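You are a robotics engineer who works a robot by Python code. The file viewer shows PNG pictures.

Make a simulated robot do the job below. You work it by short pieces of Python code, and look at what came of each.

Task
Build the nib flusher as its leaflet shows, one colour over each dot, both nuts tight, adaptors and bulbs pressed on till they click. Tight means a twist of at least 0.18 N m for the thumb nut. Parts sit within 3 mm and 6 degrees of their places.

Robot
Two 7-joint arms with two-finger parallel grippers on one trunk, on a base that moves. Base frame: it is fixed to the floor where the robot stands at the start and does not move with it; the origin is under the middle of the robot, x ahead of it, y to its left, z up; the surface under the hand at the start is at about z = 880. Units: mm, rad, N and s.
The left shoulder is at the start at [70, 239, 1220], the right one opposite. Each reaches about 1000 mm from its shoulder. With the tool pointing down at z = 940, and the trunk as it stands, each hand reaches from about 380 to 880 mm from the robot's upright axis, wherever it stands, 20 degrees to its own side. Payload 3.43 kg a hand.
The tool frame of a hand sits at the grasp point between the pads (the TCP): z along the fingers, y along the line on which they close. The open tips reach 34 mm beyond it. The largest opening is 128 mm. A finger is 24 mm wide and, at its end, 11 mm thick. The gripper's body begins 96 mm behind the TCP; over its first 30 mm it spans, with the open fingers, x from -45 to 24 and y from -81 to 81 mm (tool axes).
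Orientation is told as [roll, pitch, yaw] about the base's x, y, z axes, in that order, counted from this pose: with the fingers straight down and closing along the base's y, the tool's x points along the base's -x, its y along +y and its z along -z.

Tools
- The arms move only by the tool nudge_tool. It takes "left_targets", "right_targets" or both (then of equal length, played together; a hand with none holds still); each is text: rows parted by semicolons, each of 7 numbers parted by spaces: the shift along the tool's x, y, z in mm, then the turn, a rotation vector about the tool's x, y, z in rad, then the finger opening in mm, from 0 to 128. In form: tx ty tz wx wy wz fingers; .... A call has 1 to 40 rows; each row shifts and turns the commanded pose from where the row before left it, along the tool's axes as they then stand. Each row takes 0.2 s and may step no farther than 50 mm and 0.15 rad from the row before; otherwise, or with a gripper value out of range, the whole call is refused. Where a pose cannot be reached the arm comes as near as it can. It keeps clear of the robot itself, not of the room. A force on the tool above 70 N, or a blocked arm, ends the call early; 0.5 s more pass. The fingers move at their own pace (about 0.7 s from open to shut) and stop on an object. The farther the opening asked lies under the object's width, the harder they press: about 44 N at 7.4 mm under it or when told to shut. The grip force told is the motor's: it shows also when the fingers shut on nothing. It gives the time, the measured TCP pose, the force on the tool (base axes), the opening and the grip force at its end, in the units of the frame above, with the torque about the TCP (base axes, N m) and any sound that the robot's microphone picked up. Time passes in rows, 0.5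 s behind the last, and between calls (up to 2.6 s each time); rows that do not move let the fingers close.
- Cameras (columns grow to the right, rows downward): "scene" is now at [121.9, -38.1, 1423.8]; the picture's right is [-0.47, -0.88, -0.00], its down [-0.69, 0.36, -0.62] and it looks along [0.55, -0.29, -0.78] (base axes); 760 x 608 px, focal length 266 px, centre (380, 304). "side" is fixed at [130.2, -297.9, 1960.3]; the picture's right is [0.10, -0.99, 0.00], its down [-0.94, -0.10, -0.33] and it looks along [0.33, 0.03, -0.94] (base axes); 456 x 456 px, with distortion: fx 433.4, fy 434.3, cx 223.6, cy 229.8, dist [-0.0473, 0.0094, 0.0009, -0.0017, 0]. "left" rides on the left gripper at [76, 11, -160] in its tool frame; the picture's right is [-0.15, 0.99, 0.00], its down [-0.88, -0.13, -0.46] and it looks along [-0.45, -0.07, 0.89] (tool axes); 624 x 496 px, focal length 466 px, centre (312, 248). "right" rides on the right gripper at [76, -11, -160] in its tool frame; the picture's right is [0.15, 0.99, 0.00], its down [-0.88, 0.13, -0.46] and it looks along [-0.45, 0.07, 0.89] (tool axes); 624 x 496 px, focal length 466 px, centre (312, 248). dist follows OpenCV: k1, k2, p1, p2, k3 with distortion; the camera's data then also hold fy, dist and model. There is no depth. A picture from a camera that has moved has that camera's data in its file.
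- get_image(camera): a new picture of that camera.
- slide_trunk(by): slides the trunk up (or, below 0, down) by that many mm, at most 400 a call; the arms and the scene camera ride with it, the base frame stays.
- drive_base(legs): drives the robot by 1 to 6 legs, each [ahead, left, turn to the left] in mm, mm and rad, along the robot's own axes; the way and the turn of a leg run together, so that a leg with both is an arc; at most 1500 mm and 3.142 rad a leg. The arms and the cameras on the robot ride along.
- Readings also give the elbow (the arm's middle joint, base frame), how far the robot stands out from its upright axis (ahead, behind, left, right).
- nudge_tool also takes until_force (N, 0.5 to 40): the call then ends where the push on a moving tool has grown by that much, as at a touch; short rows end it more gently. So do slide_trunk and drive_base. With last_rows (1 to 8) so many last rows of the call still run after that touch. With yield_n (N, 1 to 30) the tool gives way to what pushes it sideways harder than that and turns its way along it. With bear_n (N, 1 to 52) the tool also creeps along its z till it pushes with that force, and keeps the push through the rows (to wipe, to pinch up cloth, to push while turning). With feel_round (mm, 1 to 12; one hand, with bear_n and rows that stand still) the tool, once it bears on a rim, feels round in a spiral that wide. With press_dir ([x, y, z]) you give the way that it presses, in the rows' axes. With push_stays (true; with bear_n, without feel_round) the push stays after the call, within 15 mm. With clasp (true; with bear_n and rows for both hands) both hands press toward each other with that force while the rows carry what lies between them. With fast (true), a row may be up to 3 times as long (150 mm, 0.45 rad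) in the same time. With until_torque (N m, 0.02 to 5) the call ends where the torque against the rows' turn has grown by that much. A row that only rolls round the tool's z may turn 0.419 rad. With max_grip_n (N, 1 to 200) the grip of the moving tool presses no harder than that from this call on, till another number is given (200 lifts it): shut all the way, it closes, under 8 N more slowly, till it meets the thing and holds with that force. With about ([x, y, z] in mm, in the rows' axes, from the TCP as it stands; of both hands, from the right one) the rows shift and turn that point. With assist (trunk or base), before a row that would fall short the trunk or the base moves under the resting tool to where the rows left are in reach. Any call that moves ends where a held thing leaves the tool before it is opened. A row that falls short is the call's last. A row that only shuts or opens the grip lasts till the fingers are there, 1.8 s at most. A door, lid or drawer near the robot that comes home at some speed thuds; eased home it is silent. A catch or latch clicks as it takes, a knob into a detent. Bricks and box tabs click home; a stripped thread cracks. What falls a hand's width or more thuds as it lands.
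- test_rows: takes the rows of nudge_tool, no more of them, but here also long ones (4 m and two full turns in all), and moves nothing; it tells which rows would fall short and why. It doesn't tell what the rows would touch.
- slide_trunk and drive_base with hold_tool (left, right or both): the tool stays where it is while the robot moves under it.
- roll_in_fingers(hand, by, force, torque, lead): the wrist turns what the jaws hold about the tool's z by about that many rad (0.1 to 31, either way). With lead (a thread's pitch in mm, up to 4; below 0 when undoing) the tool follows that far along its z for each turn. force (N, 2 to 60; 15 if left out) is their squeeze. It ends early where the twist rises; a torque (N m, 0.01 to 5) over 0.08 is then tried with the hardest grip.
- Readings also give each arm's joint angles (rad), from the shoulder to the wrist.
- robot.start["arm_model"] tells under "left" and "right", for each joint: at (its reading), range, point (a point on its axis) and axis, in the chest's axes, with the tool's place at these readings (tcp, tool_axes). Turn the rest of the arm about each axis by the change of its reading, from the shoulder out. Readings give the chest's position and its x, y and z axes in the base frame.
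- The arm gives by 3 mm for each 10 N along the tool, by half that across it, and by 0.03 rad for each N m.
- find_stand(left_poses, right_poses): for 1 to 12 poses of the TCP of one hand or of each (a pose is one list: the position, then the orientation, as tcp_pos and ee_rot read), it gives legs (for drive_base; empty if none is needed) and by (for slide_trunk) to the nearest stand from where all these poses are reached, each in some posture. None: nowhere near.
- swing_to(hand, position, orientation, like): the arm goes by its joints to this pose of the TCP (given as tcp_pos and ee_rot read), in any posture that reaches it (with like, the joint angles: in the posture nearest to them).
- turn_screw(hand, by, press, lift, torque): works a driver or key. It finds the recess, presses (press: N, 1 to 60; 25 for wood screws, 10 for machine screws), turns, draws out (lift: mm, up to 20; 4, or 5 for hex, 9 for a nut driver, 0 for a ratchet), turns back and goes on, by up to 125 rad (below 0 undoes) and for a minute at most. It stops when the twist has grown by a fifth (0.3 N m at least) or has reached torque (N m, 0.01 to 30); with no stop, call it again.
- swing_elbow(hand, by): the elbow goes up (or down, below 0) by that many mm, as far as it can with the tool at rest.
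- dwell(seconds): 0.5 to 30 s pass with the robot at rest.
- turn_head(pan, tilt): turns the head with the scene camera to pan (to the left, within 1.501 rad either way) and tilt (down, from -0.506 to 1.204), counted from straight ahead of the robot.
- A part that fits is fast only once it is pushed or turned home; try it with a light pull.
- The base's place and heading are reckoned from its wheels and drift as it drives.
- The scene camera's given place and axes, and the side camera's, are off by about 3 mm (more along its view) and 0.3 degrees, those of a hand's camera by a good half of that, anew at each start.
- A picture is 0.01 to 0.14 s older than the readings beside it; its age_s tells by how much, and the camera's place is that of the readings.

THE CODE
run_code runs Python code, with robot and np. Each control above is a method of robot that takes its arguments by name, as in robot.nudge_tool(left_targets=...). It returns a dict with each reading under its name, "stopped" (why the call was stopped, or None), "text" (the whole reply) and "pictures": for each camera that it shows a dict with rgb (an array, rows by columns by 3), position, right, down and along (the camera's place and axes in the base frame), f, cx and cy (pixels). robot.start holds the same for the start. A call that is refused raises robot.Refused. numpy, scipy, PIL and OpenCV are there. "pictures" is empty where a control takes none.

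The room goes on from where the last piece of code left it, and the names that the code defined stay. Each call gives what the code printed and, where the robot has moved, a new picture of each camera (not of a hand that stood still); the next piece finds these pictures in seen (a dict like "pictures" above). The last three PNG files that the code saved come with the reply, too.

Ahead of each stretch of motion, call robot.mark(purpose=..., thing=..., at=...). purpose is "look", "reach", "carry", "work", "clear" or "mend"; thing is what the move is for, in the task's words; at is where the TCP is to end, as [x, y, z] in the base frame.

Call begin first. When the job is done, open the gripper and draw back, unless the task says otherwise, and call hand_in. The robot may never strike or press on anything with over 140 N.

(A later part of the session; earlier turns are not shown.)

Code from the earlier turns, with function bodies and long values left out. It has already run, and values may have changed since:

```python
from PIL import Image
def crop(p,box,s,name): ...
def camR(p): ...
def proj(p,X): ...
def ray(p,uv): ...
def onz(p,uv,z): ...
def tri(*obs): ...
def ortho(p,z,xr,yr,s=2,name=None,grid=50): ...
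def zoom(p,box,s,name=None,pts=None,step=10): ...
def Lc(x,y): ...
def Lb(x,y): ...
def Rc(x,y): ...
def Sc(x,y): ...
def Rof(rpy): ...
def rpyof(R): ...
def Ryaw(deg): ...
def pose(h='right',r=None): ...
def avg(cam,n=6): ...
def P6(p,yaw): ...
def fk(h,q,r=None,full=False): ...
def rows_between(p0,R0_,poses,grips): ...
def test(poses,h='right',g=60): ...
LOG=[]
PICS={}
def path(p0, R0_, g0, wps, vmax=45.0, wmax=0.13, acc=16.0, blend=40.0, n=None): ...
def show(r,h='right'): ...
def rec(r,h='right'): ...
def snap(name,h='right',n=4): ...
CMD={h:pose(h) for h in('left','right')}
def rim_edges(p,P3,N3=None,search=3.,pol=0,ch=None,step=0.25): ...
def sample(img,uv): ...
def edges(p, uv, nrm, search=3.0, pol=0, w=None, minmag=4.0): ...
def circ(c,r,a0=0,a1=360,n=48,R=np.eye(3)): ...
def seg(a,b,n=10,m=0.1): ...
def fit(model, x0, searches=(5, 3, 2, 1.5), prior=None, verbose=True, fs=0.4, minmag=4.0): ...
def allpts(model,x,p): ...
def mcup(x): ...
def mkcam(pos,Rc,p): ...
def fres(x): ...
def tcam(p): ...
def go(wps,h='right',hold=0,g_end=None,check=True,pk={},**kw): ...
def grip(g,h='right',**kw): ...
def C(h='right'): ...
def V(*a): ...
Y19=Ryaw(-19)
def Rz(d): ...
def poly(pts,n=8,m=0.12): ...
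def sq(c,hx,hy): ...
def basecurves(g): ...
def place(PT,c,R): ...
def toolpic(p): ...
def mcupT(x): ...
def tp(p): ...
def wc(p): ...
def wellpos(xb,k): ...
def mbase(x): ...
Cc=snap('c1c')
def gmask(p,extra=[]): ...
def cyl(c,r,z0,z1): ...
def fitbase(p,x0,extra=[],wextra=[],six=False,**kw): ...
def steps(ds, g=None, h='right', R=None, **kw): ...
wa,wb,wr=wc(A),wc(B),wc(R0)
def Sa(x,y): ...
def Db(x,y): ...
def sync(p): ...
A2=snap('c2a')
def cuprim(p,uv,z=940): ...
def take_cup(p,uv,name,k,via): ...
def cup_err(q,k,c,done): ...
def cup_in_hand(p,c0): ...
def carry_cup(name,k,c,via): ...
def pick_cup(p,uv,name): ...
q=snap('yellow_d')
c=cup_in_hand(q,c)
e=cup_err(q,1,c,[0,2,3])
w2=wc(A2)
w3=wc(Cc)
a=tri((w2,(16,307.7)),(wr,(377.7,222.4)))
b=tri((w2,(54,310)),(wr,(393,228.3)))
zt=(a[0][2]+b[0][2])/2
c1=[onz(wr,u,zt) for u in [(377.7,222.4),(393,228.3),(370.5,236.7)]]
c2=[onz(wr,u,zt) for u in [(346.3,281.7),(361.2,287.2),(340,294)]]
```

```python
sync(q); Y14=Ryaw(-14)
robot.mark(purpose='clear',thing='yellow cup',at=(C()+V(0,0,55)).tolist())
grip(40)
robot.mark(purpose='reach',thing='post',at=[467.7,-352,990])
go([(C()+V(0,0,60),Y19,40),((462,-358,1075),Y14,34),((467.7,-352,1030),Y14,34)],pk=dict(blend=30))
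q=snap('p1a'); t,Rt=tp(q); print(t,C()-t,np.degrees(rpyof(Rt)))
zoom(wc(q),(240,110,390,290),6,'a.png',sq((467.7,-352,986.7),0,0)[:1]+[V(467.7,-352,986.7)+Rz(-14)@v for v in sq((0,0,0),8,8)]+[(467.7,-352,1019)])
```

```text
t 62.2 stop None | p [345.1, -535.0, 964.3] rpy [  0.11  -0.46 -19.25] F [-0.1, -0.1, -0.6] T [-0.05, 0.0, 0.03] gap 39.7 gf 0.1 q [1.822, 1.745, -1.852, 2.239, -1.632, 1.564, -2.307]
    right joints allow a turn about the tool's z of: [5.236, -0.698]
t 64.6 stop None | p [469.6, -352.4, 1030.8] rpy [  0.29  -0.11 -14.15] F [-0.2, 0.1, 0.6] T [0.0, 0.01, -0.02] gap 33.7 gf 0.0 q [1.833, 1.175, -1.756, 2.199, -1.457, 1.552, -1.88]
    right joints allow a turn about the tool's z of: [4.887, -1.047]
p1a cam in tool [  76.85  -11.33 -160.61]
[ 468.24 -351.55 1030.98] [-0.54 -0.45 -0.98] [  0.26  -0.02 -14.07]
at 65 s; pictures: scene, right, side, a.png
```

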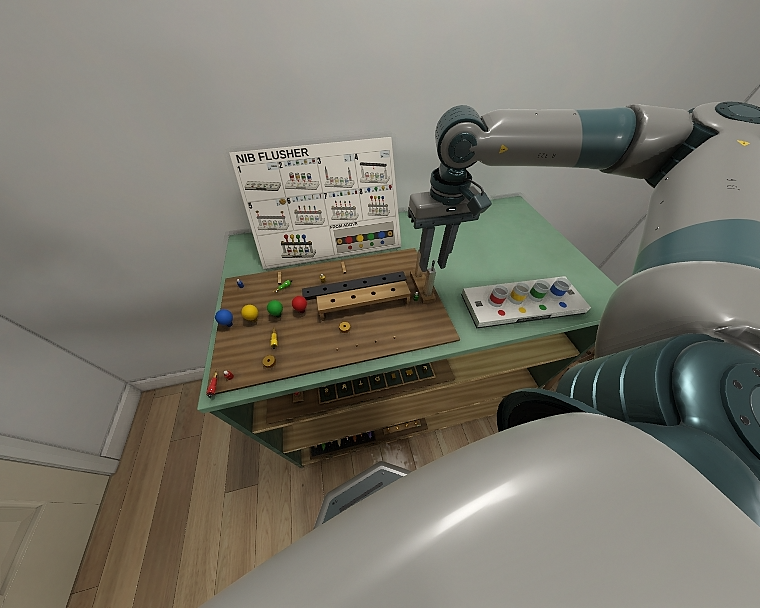

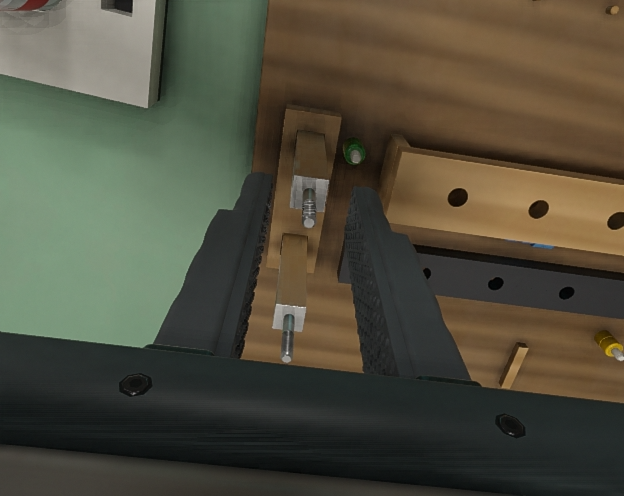

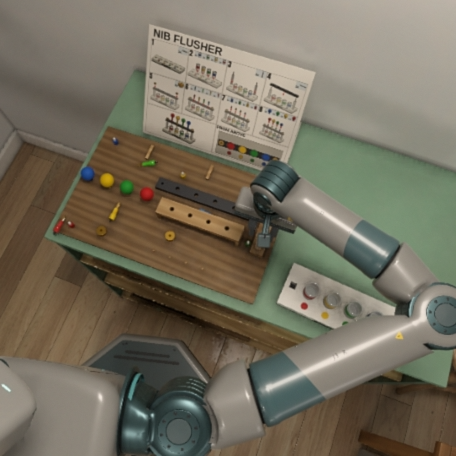

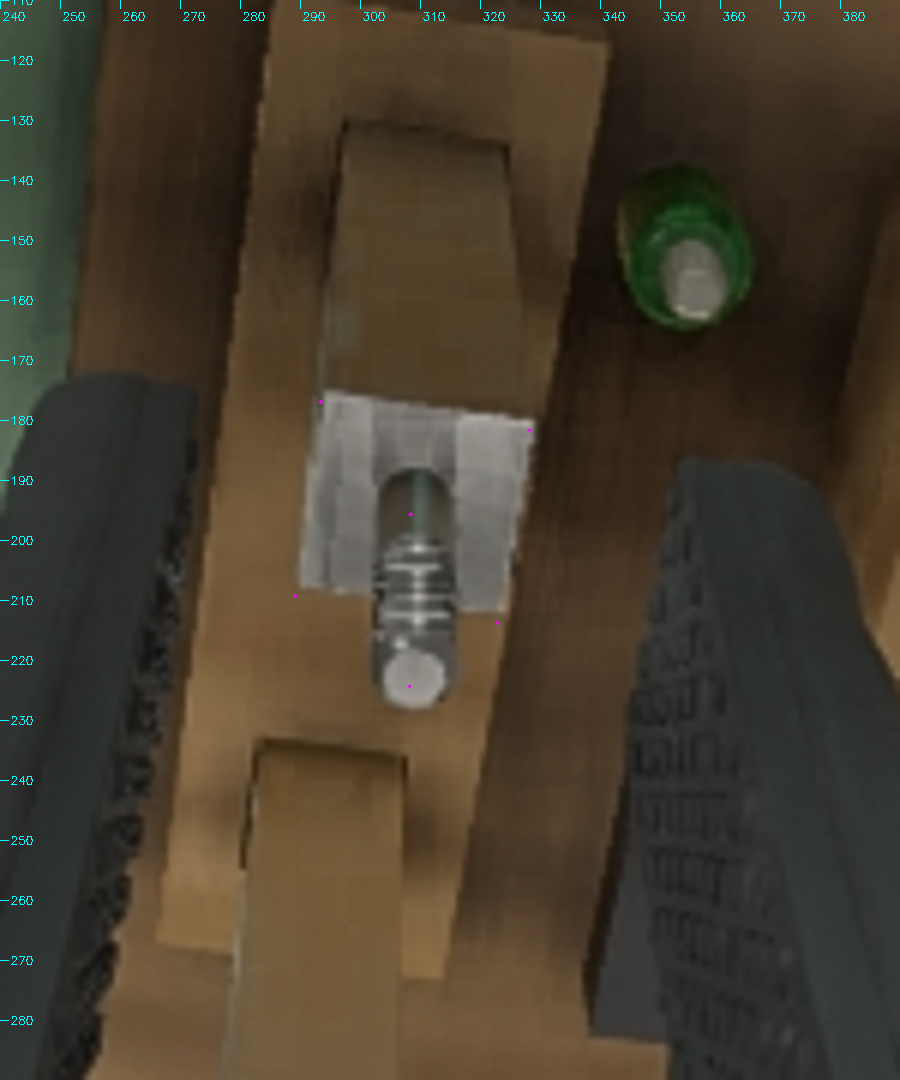

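```python
def post_top(w,x0,hw=8.0):
    m=lambda x:[(w,place(poly(sq((0,0,0),hw,hw),8,0.1),x[:3],Rz(x[3])),0)]
    return fit(m,x0,searches=(3,2,1.5))
x=post_top(wc(q),[467.2,-351.5,986.7,-14]); x2=post_top(wc(q),[536,-369,986.7,-14])
t,Rt=sync(q); tg=V(x[0],x[1],x[2]+3)
Yp=Ryaw(-14+(x[3]-np.degrees(rpyof(Rt)[2]))*0.5)
robot.mark(purpose='reach',thing='post',at=tg.tolist())
go([(V(tg[0],tg[1],1012),Yp,30),(tg,Yp,30)],g_end=0,max_grip_n=200)
q=snap('p1b'); t,Rt=tp(q); print(t,C()-t,np.degrees(rpyof(Rt)))
zoom(toolpic(q),(250,130,380,320),6,'a.png')
```

```text
fit [ 465.48 -351.46  991.04  -14.53] n 32 mad 0.216 sd [0.44 0.06 1.27 0.57]
fit [ 533.5  -369.05  989.19  -14.63] n 32 mad 0.127 sd [0.42 0.08 0.59 0.32]
t 66.2 stop None | p [464.2, -351.0, 995.5] rpy [  0.06  -0.46 -14.21] F [0.3, 0.6, 1.7] T [-0.02, 0.06, -0.01] gap 15.1 gf 44.0 q [1.763, 1.182, -1.778, 2.225, -1.539, 1.497, -1.859]
    right joints allow a turn about the tool's z of: [4.712, -1.047]
p1b cam in tool [  74.94  -12.54 -159.72]
[ 464.75 -351.49  994.95] [ 0.73  0.02 -0.9 ] [  0.15  -0.46 -14.1 ]
at 66 s; pictures: scene, right, side, a.png
```

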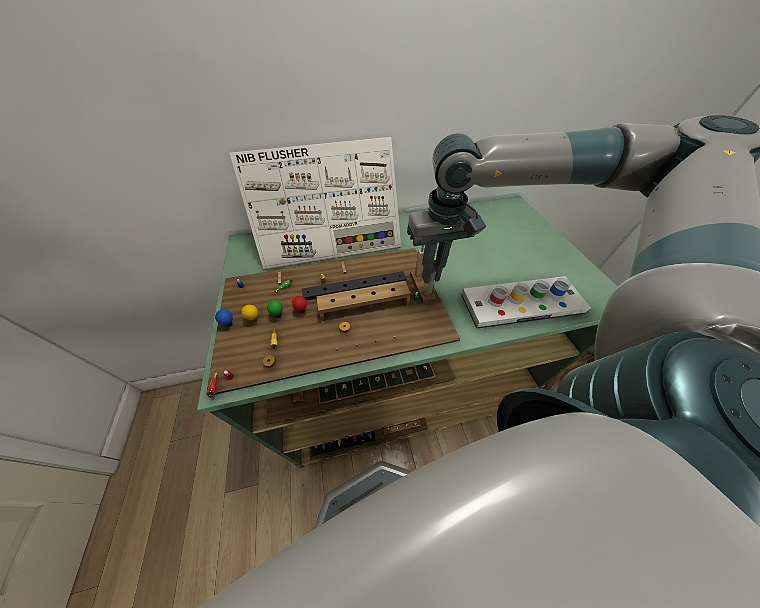

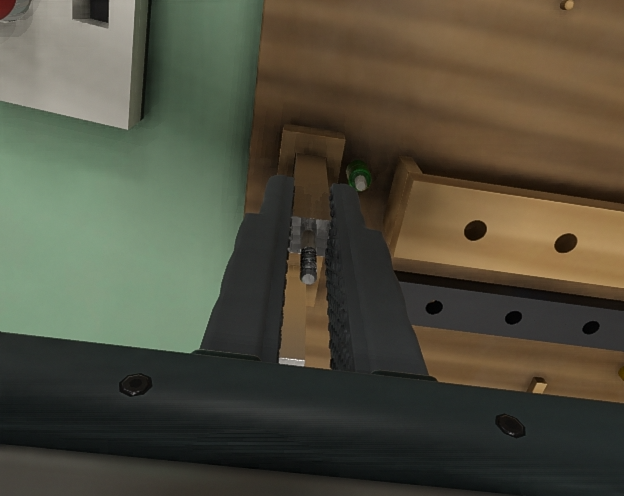

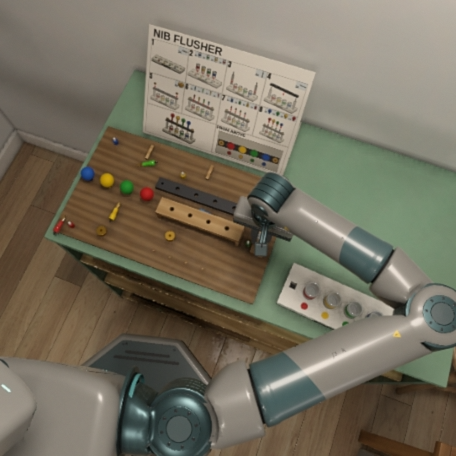

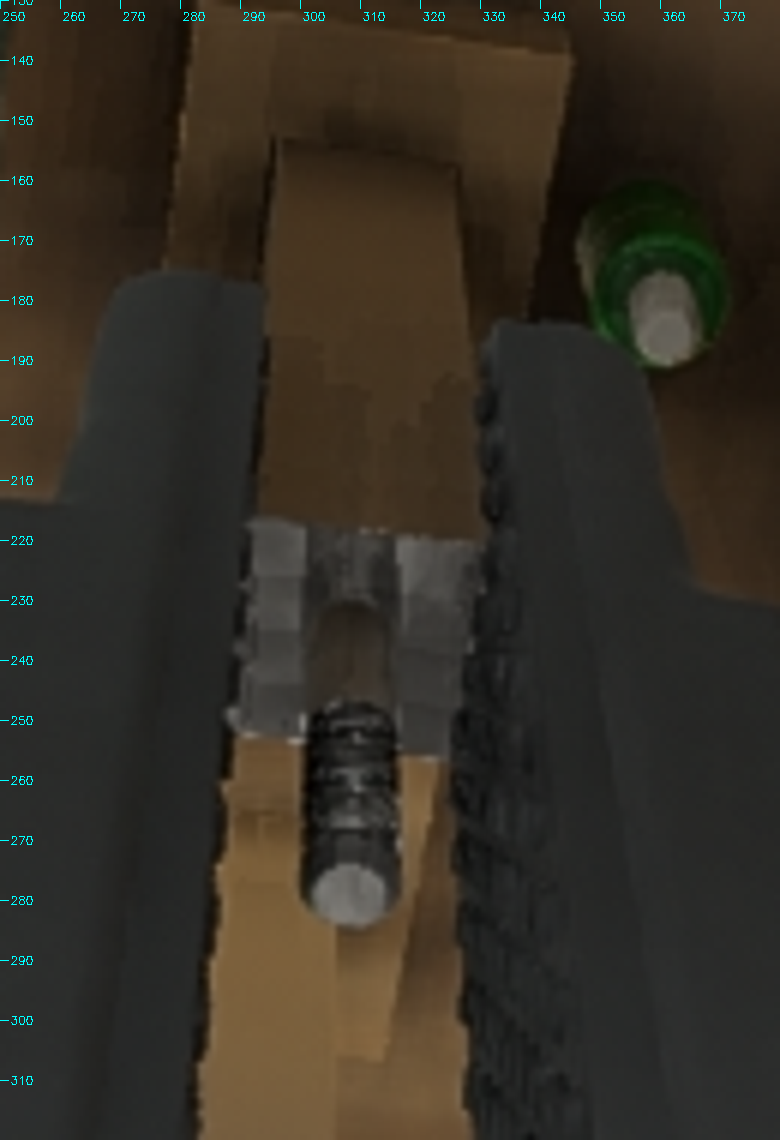

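```python
qt=toolpic(q); zt=t[2]-986.7; zh=t[2]-903.3
print([onz(qt,u,zt) for u in [(291.7,216),(329.5,220.3),(288.5,252.7),(324.3,256.3)]],[onz(qt,u,zh) for u in [(296.8,153.7),(325.7,157.7)]])
sync(q)
def sockpos(xb,s): return V(*xb[:3])+Rz(xb[3])@V(0,s*125,0)
XB=V(335.0,-562.6,908.3,-19.24); YB=Ryaw(-19.24)
pb=V(-2,0,t[2]-888)
tg=sockpos(XB,-1)-YB@pb+V(0,0,8); print(tg)
robot.mark(purpose='carry',thing='post',at=(tg-V(0,0,28)).tolist())
go([(C()+V(0,0,25),CMD['right'][1],0),(C()+V(0,0,90),CMD['right'][1],0),(V(tg[0],tg[1],1085),YB,0),(tg,YB,0)],pk=dict(blend=30,acc=10))
q=snap('p1c'); t,Rt=tp(q); print(t,C()-t,np.degrees(rpyof(Rt)))
zoom(toolpic(q),(250,110,380,300),6,'a.png')
```

```text
[array([ 4.69, -7.7 ,  8.25]), array([5.01, 7.14, 8.25]), array([-11.48,  -6.98,   8.25]), array([-11.03,   7.61,   8.25])] [array([ 5.95, -8.31, 91.65]), array([ 6.02,  7.69, 91.65])]
[ 291.92 -679.96 1023.25]
t 70.1 stop None | p [292.0, -679.3, 1019.8] rpy [  0.29  -0.34 -19.54] F [0.0, 0.6, -0.3] T [-0.01, 0.03, 0.01] gap 15.0 gf 44.0 q [1.677, 1.92, -1.546, 1.941, -1.557, 1.691, -2.782]
    right joints allow a turn about the tool's z of: [5.76, -0.175]
p1c cam in tool [  74.54  -10.72 -159.01]
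[ 293.19 -678.04 1018.39] [-1.27 -1.92  4.86] [  0.34  -0.24 -19.27]
at 70 s; pictures: scene, right, side, a.png
```

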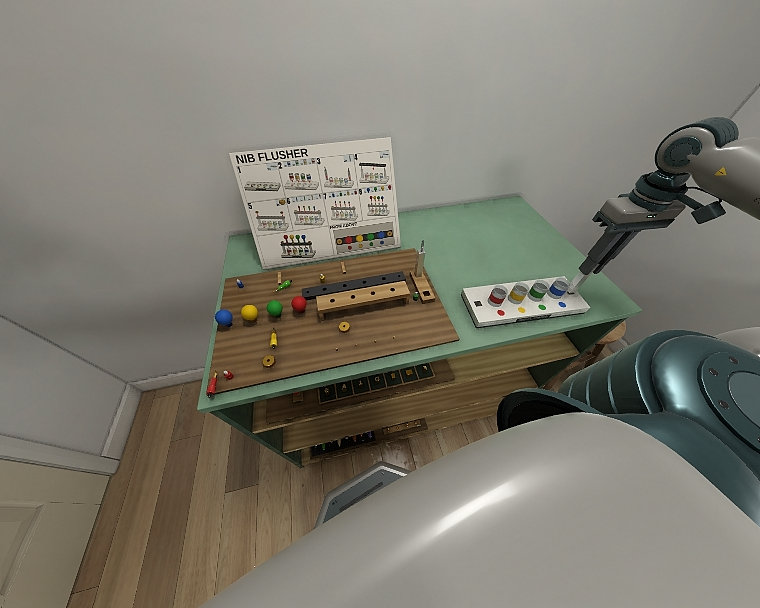

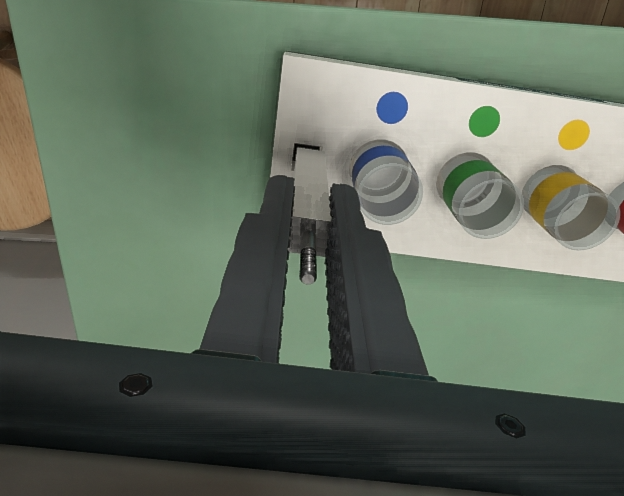

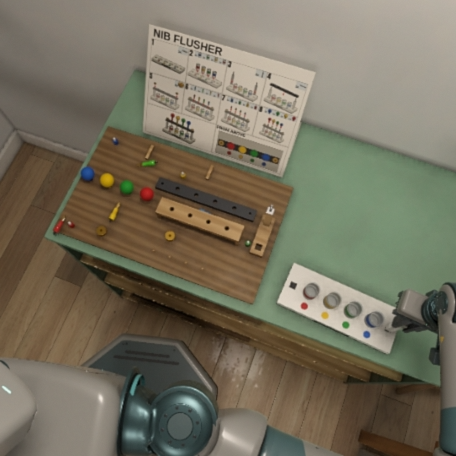

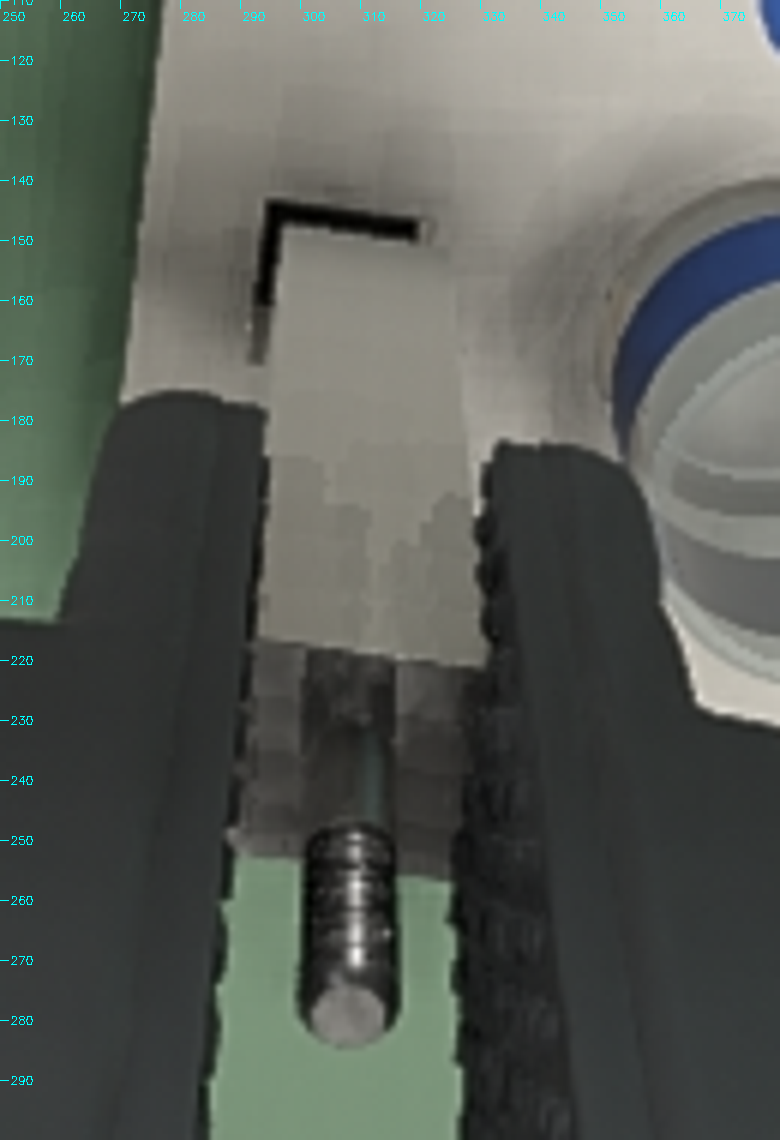

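```python
def onplane(p,uv,p0,n):
    o,d=ray(p,uv); n=V(*n); return o+d*((V(*p0)-o)@n)/(d@n)
qt=toolpic(q)
a=onplane(qt,(296.9,147.2),(6.2,0,0),(1,0,0)); print(a, proj(qt,a+V(0,16,0)))
CUPS=[cyl(wellpos(XB,j),19,905,954) for j in range(4)]
def box(c,hx,hy,z0,z1): return np.array([(c[0]+sx*hx,c[1]+sy*hy,z) for sx in(1,-1) for sy in(1,-1) for z in(z0,z1)])
x4=fitbase(q,XB,[box((-2,0),9,9,-30,108)],CUPS,searches=(3,2,1.5)); t,Rt=tp(q)
s=(sockpos(x4,-1)-t)@Rt; print('socket in tool',s,'yaw diff',x4[3]-np.degrees(rpyof(Rt)[2]))
w=wc(q); pts=[sockpos(x4,-1)+Rz(x4[3])@v for v in sq((0,0,0),8.25,8.25)]+[t+Rt@a,t+Rt@(a+V(0,16,0))]
im=zoom(w,(280,130,340,185),14,pts=pts,step=5).astype(float); Image.fromarray(np.clip((im-90)*2.2,0,255).astype(np.uint8)).save('a.png')
```

```text
[  6.2   -8.64 104.08] [324.6  151.18]
fit [ 336.03 -562.07  906.73  -19.13] n 72 mad 0.201 sd [0.06 0.05 0.16 0.05]
socket in tool [ -2.02  -2.04 111.65] yaw diff 0.1429560880996199
at 70 s; pictures: a.png
```

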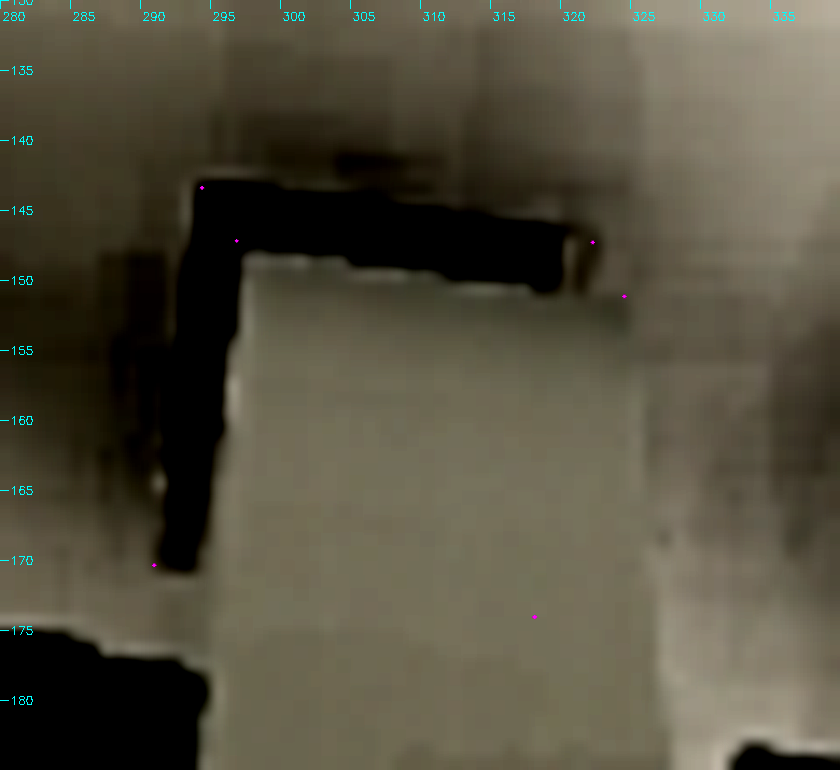

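```python
ax=Rt@V(0.013,-0.005,1); print('post axis',ax)
e=Rt@(s-V(-1.8,-0.55,104)); print(e)
r=steps([(e[0]*0.9,e[1]*0.9,-1.5)]+[(0,0,-2.5)]*4+[(0,0,-4)]*6,until_force=8)
q=snap('p1d'); x4=fitbase(q,XB,[box((-2,0),9,9,-30,108)],CUPS,searches=(3,2,1.5)); t,Rt=tp(q)
s=(sockpos(x4,-1)-t)@Rt; print('socket in tool',s)
```

```text
post axis [-0.01  0.   -1.  ]
[-0.24 -1.45 -7.66]
t 73.0 stop stopped in row 11 (right hand): the force on the tool changed by as much as was asked; the commanded pose now lies on the row's line, as far along as the tool got | p [291.7, -680.7, 994.7] rpy [  0.69  -0.06 -19.25] F [0.1, 2.2, -0.2] T [0.21, -0.02, 0.0] gap 15.0 gf 43.9 q [1.644, 1.925, -1.597, 1.93, -1.569, 1.614, -2.798]
    right joints allow a turn about the tool's z of: [5.76, -0.175] | stopped in row 11 (right hand): the force on the tool changed by as much as was asked; the commanded pose now lies on the row's line, as far along as the tool got
p1d cam in tool [  76.69  -11.56 -160.73]
fit [ 334.49 -561.76  908.46  -19.15] n 69 mad 0.178 sd [0.05 0.04 0.11 0.04]
socket in tool [-2.32  0.16 86.71]
at 73 s; pictures: scene, right, side
```

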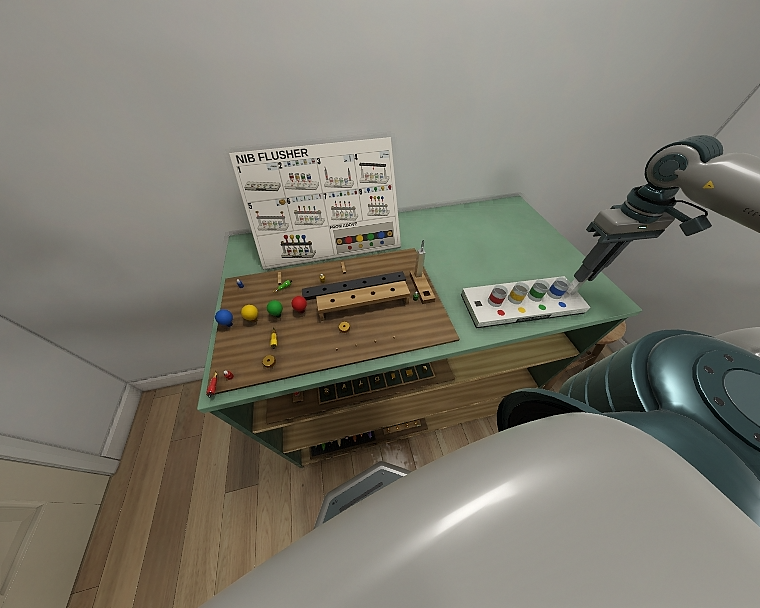

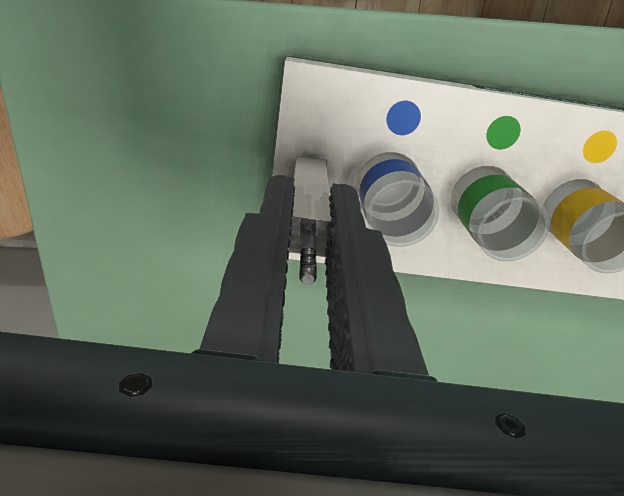

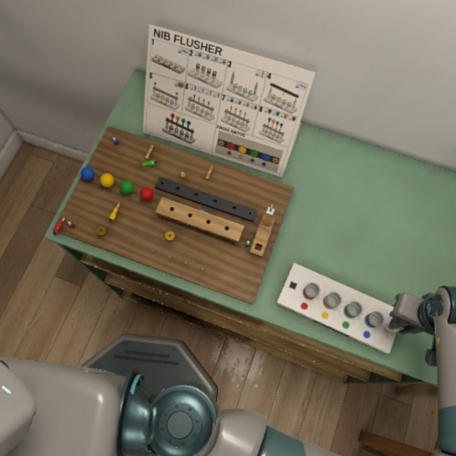

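```python
cn=onz(wa,(33,207.6),908.3); print([ (d,proj(wa,cn-V(0,0,d)).round(1)) for d in (18,20,22,24)])
robot.mark(purpose='work',thing='post',at=(C()-V(0,0,1)).tolist())
r=steps([(0,0.4,-1.5)]+[(0,0,-2)]*6,until_force=20)
q=snap('p1e'); x4=fitbase(q,XB,[box((-2,0),9,9,-30,108)],CUPS,searches=(3,2,1.5)); t,Rt=tp(q)
s=(sockpos(x4,-1)-t)@Rt; print('socket in tool',s)
im=np.hstack([zoom(p,(270,140,350,300),5,step=10) for p in (PICS['p1d'],q)]); Image.fromarray(im).save('a.png')
```

```text
[(18, array([ 48.1, 197. ])), (20, array([ 49.7, 195.9])), (22, array([ 51.2, 194.8])), (24, array([ 52.8, 193.7]))]
t 74.7 stop stopped in row 6 (right hand): the force on the tool changed by as much as was asked; the commanded pose now lies on the row's line, as far along as the tool got | p [292.1, -680.3, 994.7] rpy [  0.34  -0.06 -19.37] F [-0.7, 1.8, 2.8] T [0.05, 0.07, -0.01] gap 15.0 gf 43.7 q [1.634, 1.923, -1.588, 1.932, -1.571, 1.613, -2.793]
    right joints allow a turn about the tool's z of: [5.76, -0.175] | stopped in row 6 (right hand): the force on the tool changed by as much as was asked; the commanded pose now lies on the row's line, as far along as the tool got
p1e cam in tool [  75.34  -12.22 -160.45]
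fit [ 335.25 -562.06  908.3   -19.16] n 70 mad 0.235 sd [0.07 0.06 0.16 0.06]
socket in tool [-2.08  0.05 86.44]
at 75 s; pictures: scene, side, a.png
```

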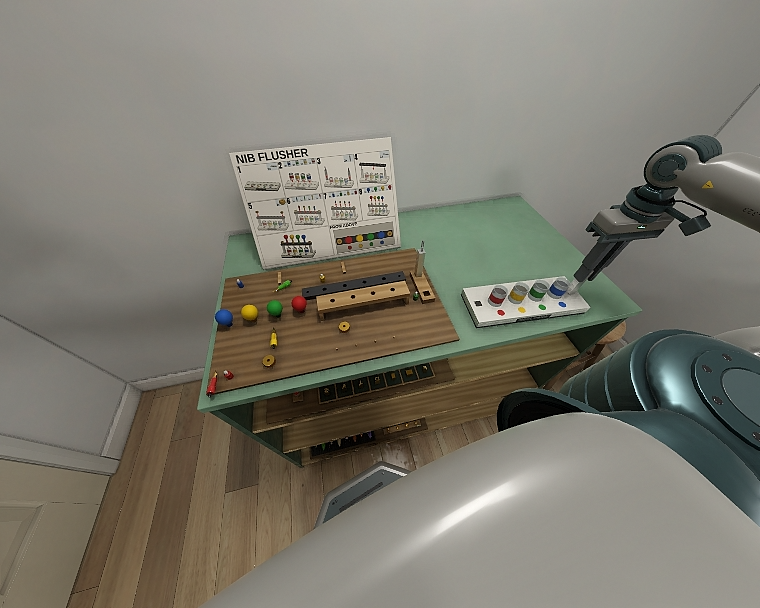

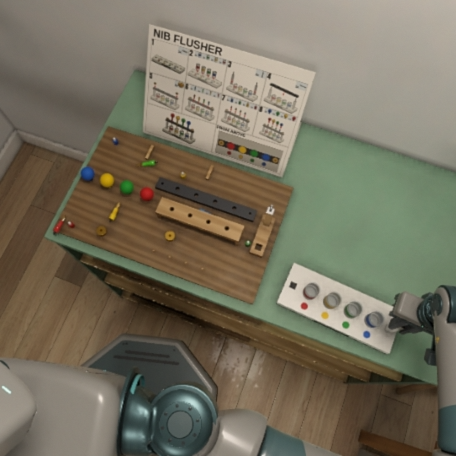

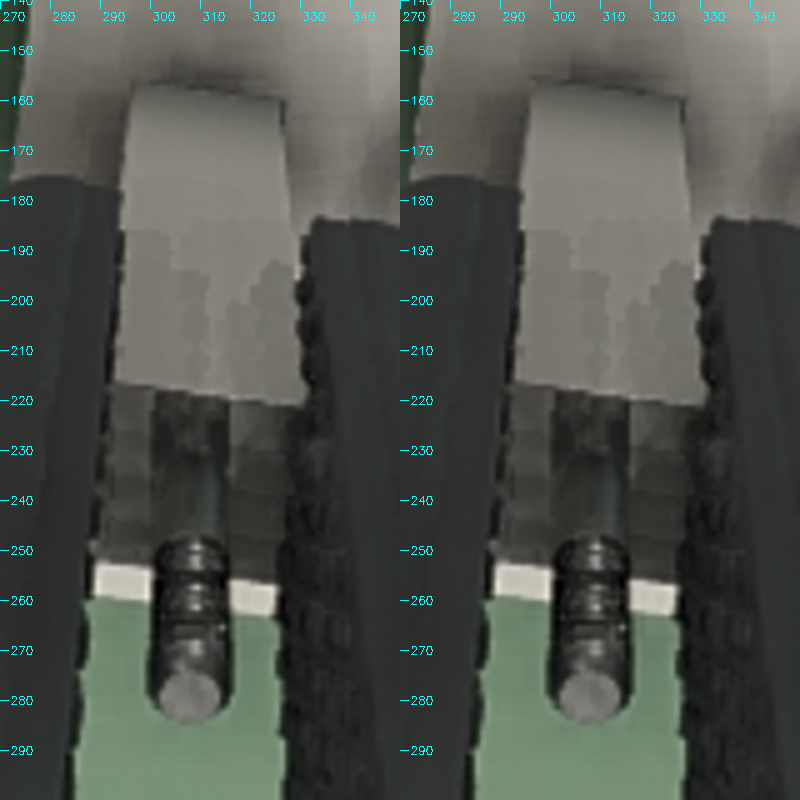

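```python
sync(q); CMD['right']=(C(),YB)
robot.mark(purpose='clear',thing='post',at=(C()+V(0,0,75)).tolist())
grip(28)
robot.mark(purpose='reach',thing='post',at=[535.5,-369.3,991])
go([(C()+V(0,0,85),YB,28),((535.5,-369.3,1078),Y14,32),((535.5,-369.3,1030),Y14,32)],pk=dict(blend=22))
q=snap('p2a'); t,Rt=tp(q); print(t,C()-t,np.degrees(rpyof(Rt)))
def post_top(w,x0,hw=8.15):
    m=lambda x:[(w,place(poly(sq((0,0,0),hw,hw),8,0.1),(x[0],x[1],x0[2]),Rz(x[2])),0)]
    x=fit(m,[x0[0],x0[1],x0[3]],searches=(4,3,2,1.5)); return V(x[0],x[1],x0[2],x[2])
x=post_top(wc(q),[535.5,-369.3,986.7,-14])
zoom(wc(q),(240,110,390,290),6,'a.png',[x[:3]+Rz(x[3])@v for v in sq((0,0,0),8,8)]+[(x[0],x[1],1019)])
```

```text
t 75.5 stop None | p [292.8, -679.6, 993.1] rpy [  0.34  -0.17 -19.37] F [-0.7, -0.4, -0.2] T [0.03, 0.0, 0.02] gap 27.9 gf 0.0 q [1.63, 1.923, -1.592, 1.937, -1.574, 1.606, -2.787]
    right joints allow a turn about the tool's z of: [5.76, -0.175]
t 78.9 stop None | p [536.9, -367.8, 1029.1] rpy [  0.06  -0.34 -14.09] F [-0.1, 0.7, -0.3] T [-0.01, -0.01, 0.0] gap 31.9 gf 0.1 q [1.578, 1.098, -1.456, 1.977, -1.525, 1.676, -2.012]
    right joints allow a turn about the tool's z of: [4.887, -0.873]
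p2a cam in tool [  75.26  -11.14 -163.17]
[ 537.07 -367.11 1031.82] [-1.57 -2.19 -1.82] [  0.08  -0.23 -14.1 ]
fit [ 536.8  -368.89  -13.92] n 31 mad 0.146 sd [0.03 0.03 0.29]
at 79 s; pictures: scene, right, side, a.png
```

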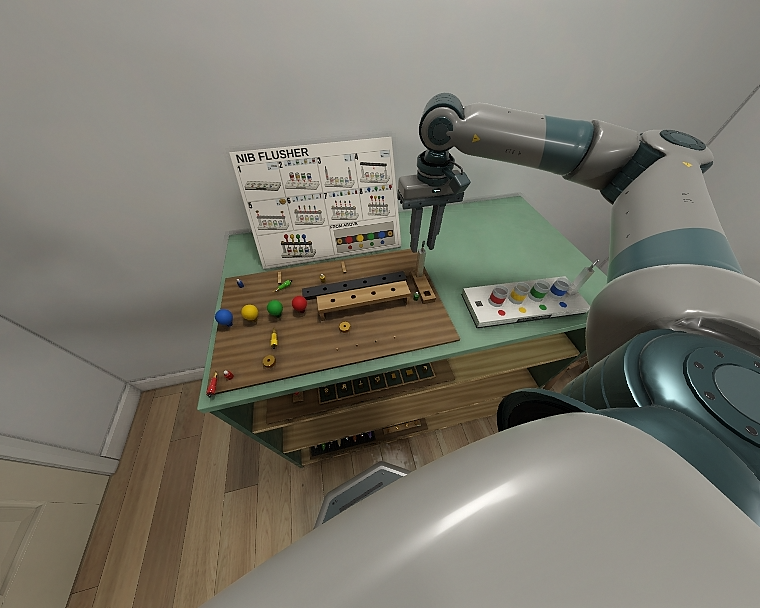

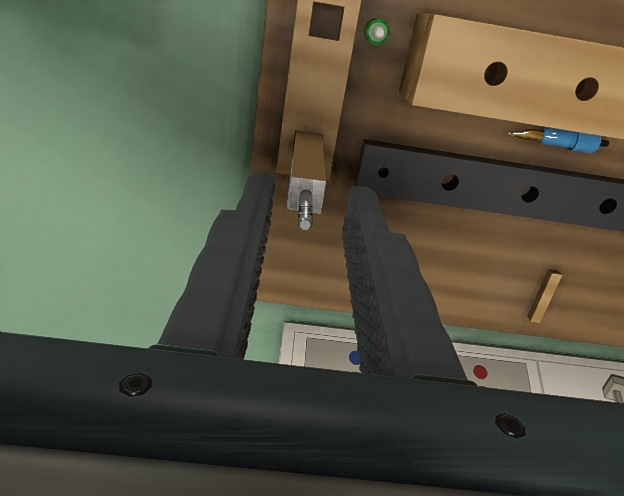

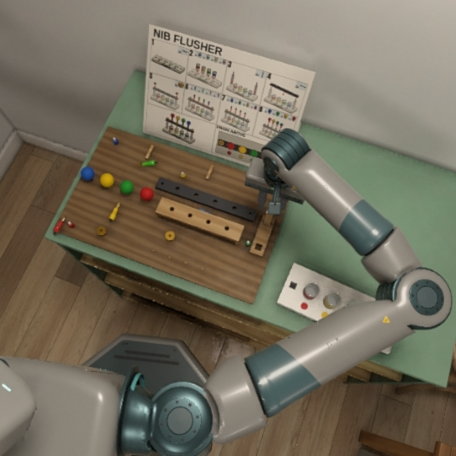

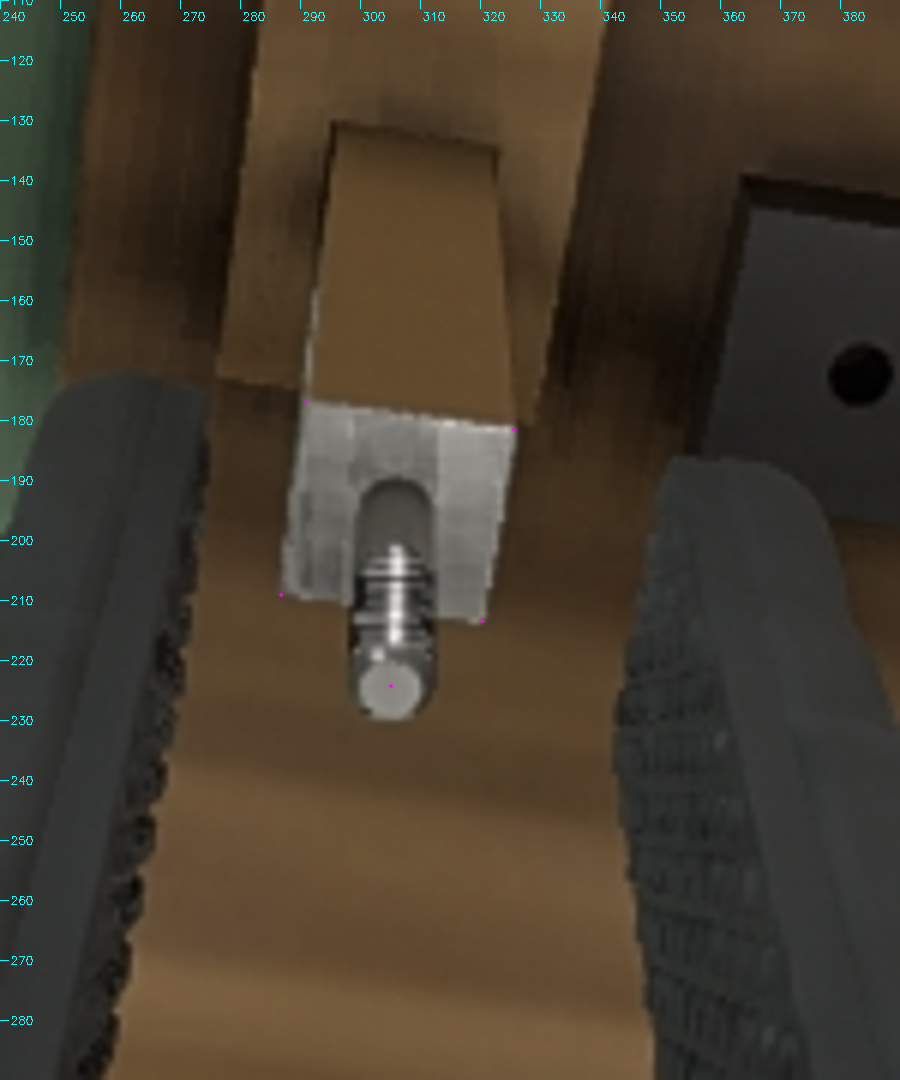

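```python
t,Rt=sync(q); tg=V(x[0],x[1],993)
robot.mark(purpose='reach',thing='post',at=tg.tolist())
go([(V(tg[0],tg[1],1012),Y14,30),(tg,Y14,30)],g_end=0)
qb=snap('p2b'); t,Rt=sync(qb); print(t,np.degrees(rpyof(Rt)))
pb=(V(x[0],x[1],888)-t)@Rt; pb[1]=0; print(pb)
tg=sockpos(XB,1)-YB@pb+V(0,0,9); print(tg)
robot.mark(purpose='carry',thing='post',at=(tg-V(0,0,29)).tolist())
go([(C()+V(0,0,25),Y14,0),(C()+V(0,0,55),Y14,0),(V(tg[0]+15,tg[1]+5,1048),YB,0),(tg,YB,0)],pk=dict(blend=25,acc=10))
q=snap('p2c'); t,Rt=tp(q); print(t,C()-t,np.degrees(rpyof(Rt)))
im=np.hstack([zoom(toolpic(p),(275,125,345,260),7,step=5) for p in (qb,q)]); Image.fromarray(im).save('a.png')
x4=fitbase(q,XB,[box((0,0),10,9,-30,108)],CUPS,searches=(3,2,1.5))
s=(sockpos(x4,1)-t)@Rt; print('socket in tool',s,'yaw diff',x4[3]-np.degrees(rpyof(Rt)[2]))
```

```text
t 81.3 stop None | p [537.0, -369.6, 992.8] rpy [  0.4   -0.23 -14.15] F [1.6, 2.3, 0.8] T [0.19, -0.05, -0.04] gap 14.9 gf 44.3 q [1.511, 1.108, -1.473, 1.981, -1.581, 1.614, -2.025]
    right joints allow a turn about the tool's z of: [4.887, -0.873]
p2b cam in tool [  75.39  -12.69 -160.3 ]
[ 536.56 -370.88  992.6 ] [  0.22  -0.12 -14.13]
[  0.47   0.   104.61]
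[ 376.63 -444.74 1021.91]
t 84.7 stop None | p [375.4, -445.5, 1020.7] rpy [  0.4    0.   -19.19] F [1.1, -0.3, -1.3] T [-0.01, -0.02, -0.01] gap 14.8 gf 44.0 q [1.499, 1.538, -1.4, 2.346, -1.503, 1.635, -1.997]
    right joints allow a turn about the tool's z of: [4.887, -0.873]
p2c cam in tool [  75.98   -9.97 -161.27]
[ 375.9  -443.39 1021.79] [ 0.74 -1.35  0.12] [  0.44  -0.07 -19.03]
fit [ 335.9  -562.2   909.5   -19.23] n 70 mad 0.168 sd [0.05 0.04 0.12 0.04]
socket in tool [ -1.23  -1.22 112.28] yaw diff -0.20726794835185913
at 85 s; pictures: scene, right, side, a.png
```

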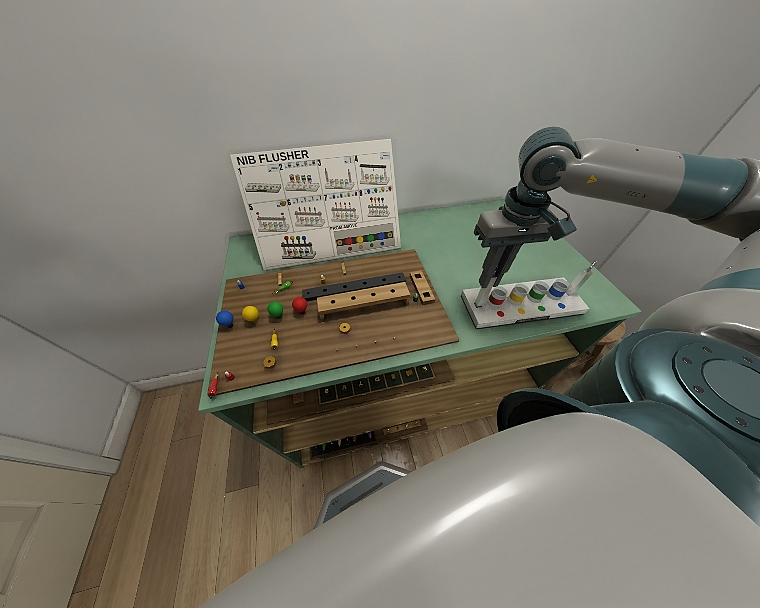

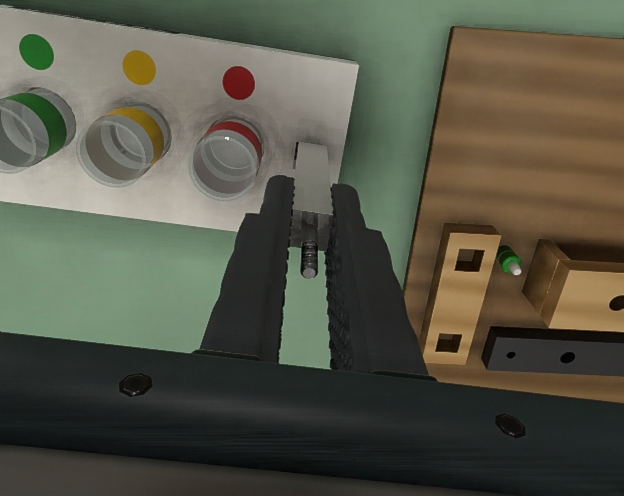

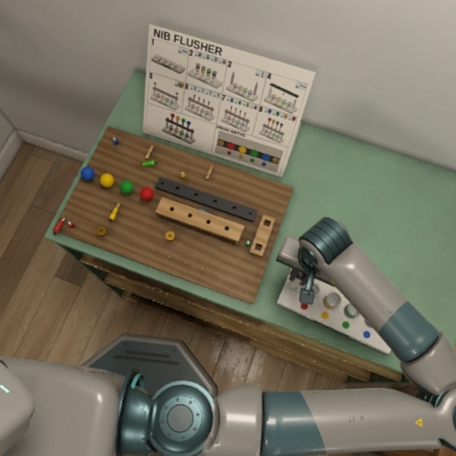

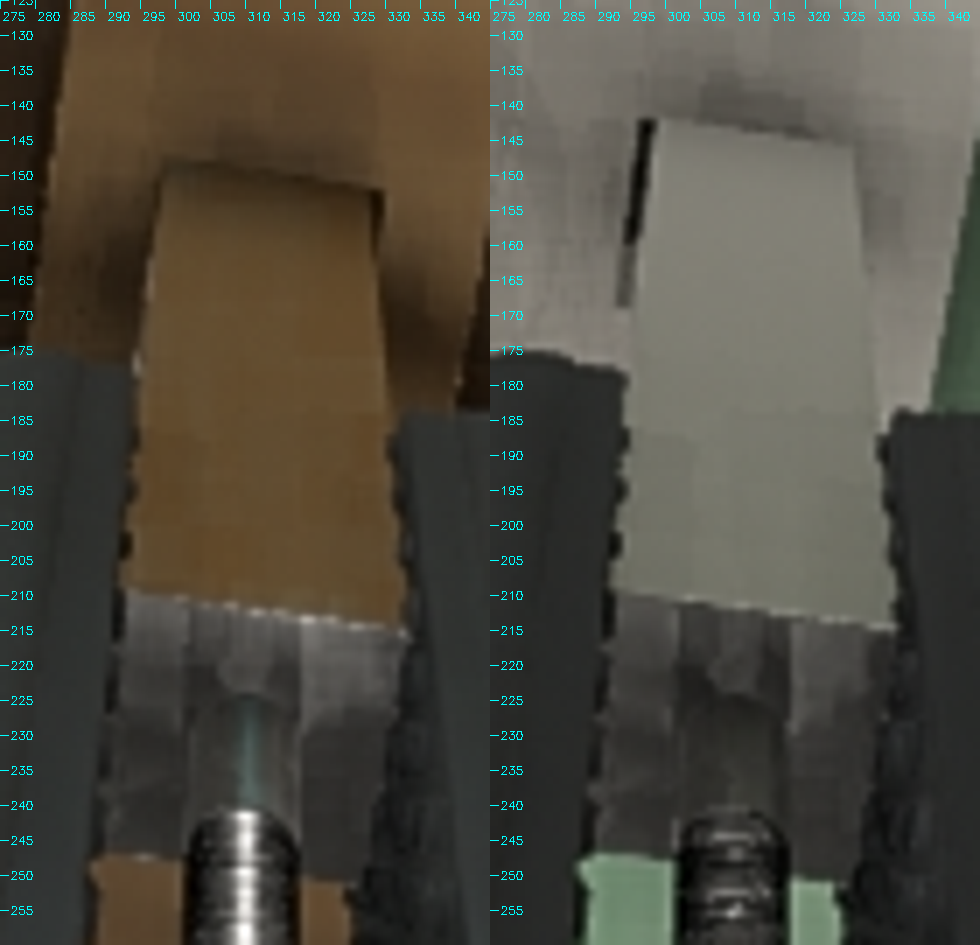

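```python
qt=toolpic(q); a=onz(qt,(298.7,141.8),101.7); b=onz(qt,(326.7,145.8),101.7); pb=(a+b)/2-V(8,0,0); print(a,b,pb)
e=Rt@(s-pb); print(e)
r=steps([(e[0]*0.9,e[1]*0.9,-2)]+[(0,0,-3)]*4+[(0,0,-4)]*7,until_force=16)
q=snap('p2d'); x4=fitbase(q,XB,[box((0,0),10,9,-30,108)],CUPS,searches=(3,2,1.5)); t,Rt=tp(q)
s=(sockpos(x4,1)-t)@Rt; print('socket in tool',s)
```

```text
[ 10.03  -8.05 101.7 ] [ 10.05   7.89 101.7 ] [  2.04  -0.08 101.7 ]
[  2.76  -2.07 -10.59]
t 87.6 stop stopped in row 12 (right hand): the force on the tool changed by as much as was asked; the commanded pose now lies on the row's line, as far along as the tool got | p [378.2, -446.5, 991.8] rpy [  0.17  -0.06 -19.14] F [-1.2, 2.1, 1.8] T [0.17, 0.14, -0.02] gap 14.8 gf 44.4 q [1.433, 1.532, -1.429, 2.337, -1.573, 1.574, -2.004]
    right joints allow a turn about the tool's z of: [4.887, -0.873] | stopped in row 12 (right hand): the force on the tool changed by as much as was asked; the commanded pose now lies on the row's line, as far along as the tool got
p2d cam in tool [  75.2   -10.22 -159.11]
fit [ 335.77 -562.01  906.84  -19.26] n 62 mad 0.166 sd [0.05 0.04 0.1  0.04]
socket in tool [ 2.17  0.03 83.7 ]
at 88 s; pictures: scene, right, side
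```

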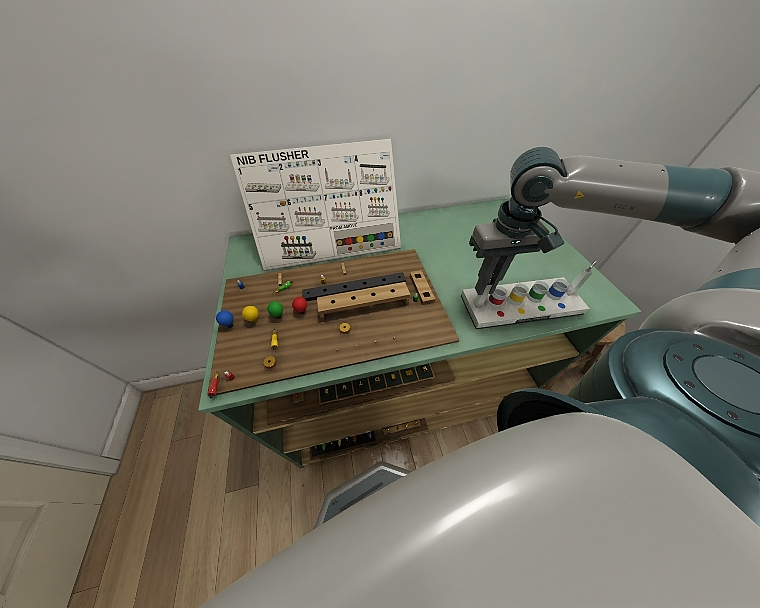

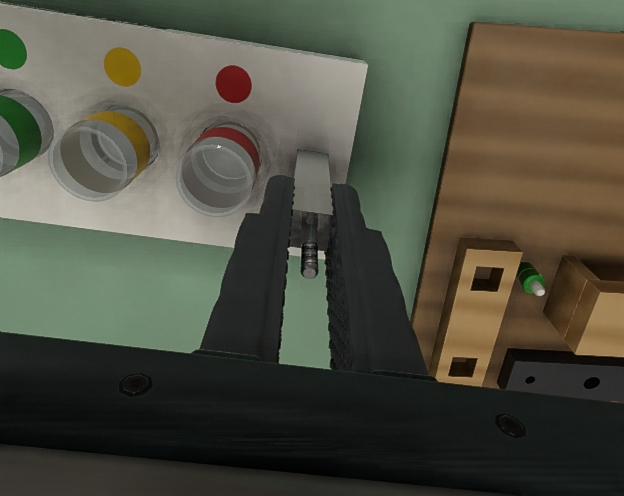

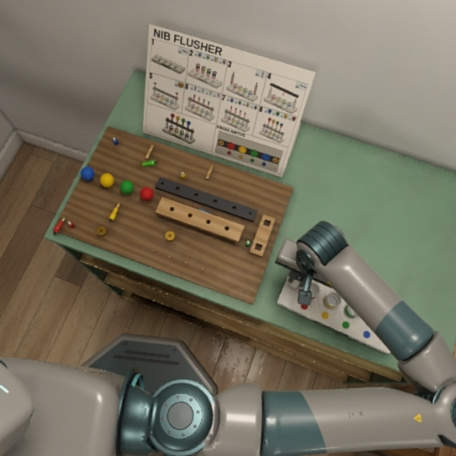

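```python
print([ (l['clock'],l['right_elbow']) for l in LOG[-8:]])
def bridgecurves(g,ends=True):
    L,W,rh,re=g; o=[circ((0,(1.5-k)*54,0),rh,n=16) for k in range(4)]+[circ((0,s*125,0),re,n=12) for s in(1,-1)]
    c=sq((0,0,0),W/2,L/2); o+=[seg(c[0],c[1],8),seg(c[2],c[3],8),seg(c[3],c[0],30,0.03),seg(c[1],c[2],30,0.03)]
    return np.concatenate([a for a,b in o]),np.concatenate([b for a,b in o])
def wm(name,extra=[]):
    w=wc(PICS[name]); w['mask']=gmask(PICS[name],extra); return w
wp2,wp1,wc4,wc2=wm('p2a'),wm('p1a'),wm('c4a'),wm('c2a')
h1=tri((wp2,(383.2,172.5)),(wc(PICS['p2c']),(511,355)),(wr,Rc(318,849))); h2=tri((wc4,(273,20.5)),(wc2,(563.3,367.5))); print(h1,h2,np.linalg.norm(h1[0]-h2[0]))
def mbr(x): 
    PT=place(bridgecurves(x[4:]),x[:3],Rz(x[3])); return [(p,PT,0) for p in (wp2,wc4,wc2,wp1)]
cc=(h1[0]+h2[0])/2
xbr=fit(mbr,[cc[0],cc[1],902,-14.5,278,30,5.3,3.4],searches=(3,2,1.5))
zoom(wp2,(350,0,624,240),5,'a.png',allpts(mbr,xbr,wp2))
zoom(wc4,(0,0,330,130),4,'b.png',allpts(mbr,xbr,wc4))
zoom(wc4,(330,70,470,170),9,'c.png')
```

```text
[(70.1, [-47.2, -652.3, 1213.4]), (73.0, [-45.4, -653.8, 1214.7]), (74.7, [-42.8, -651.4, 1217.7]), (75.5, [-42.8, -651.4, 1217.7]), (78.9, [292.7, -605.1, 1227.7]), (81.3, [291.0, -608.9, 1216.1]), (84.7, [118.5, -667.3, 1231.9]), (87.6, [117.1, -664.6, 1227.3])]
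(array([ 556.64, -323.21,  904.88]), [[-1.1, -0.8], [-0.8, -0.6], [0.8, 1.0]]) (array([618.52, -80.97, 902.37]), [[0.3, -0.4], [-0.3, 0.2]]) 250.03460223573242
fit [ 587.72 -201.41  901.83  -14.54  278.53   32.1     5.45    3.22] n 191 mad 0.157 sd [0.04 0.03 0.06 0.02 0.09 0.06 0.03 0.05]
at 88 s; pictures: a.png, b.png, c.png
```

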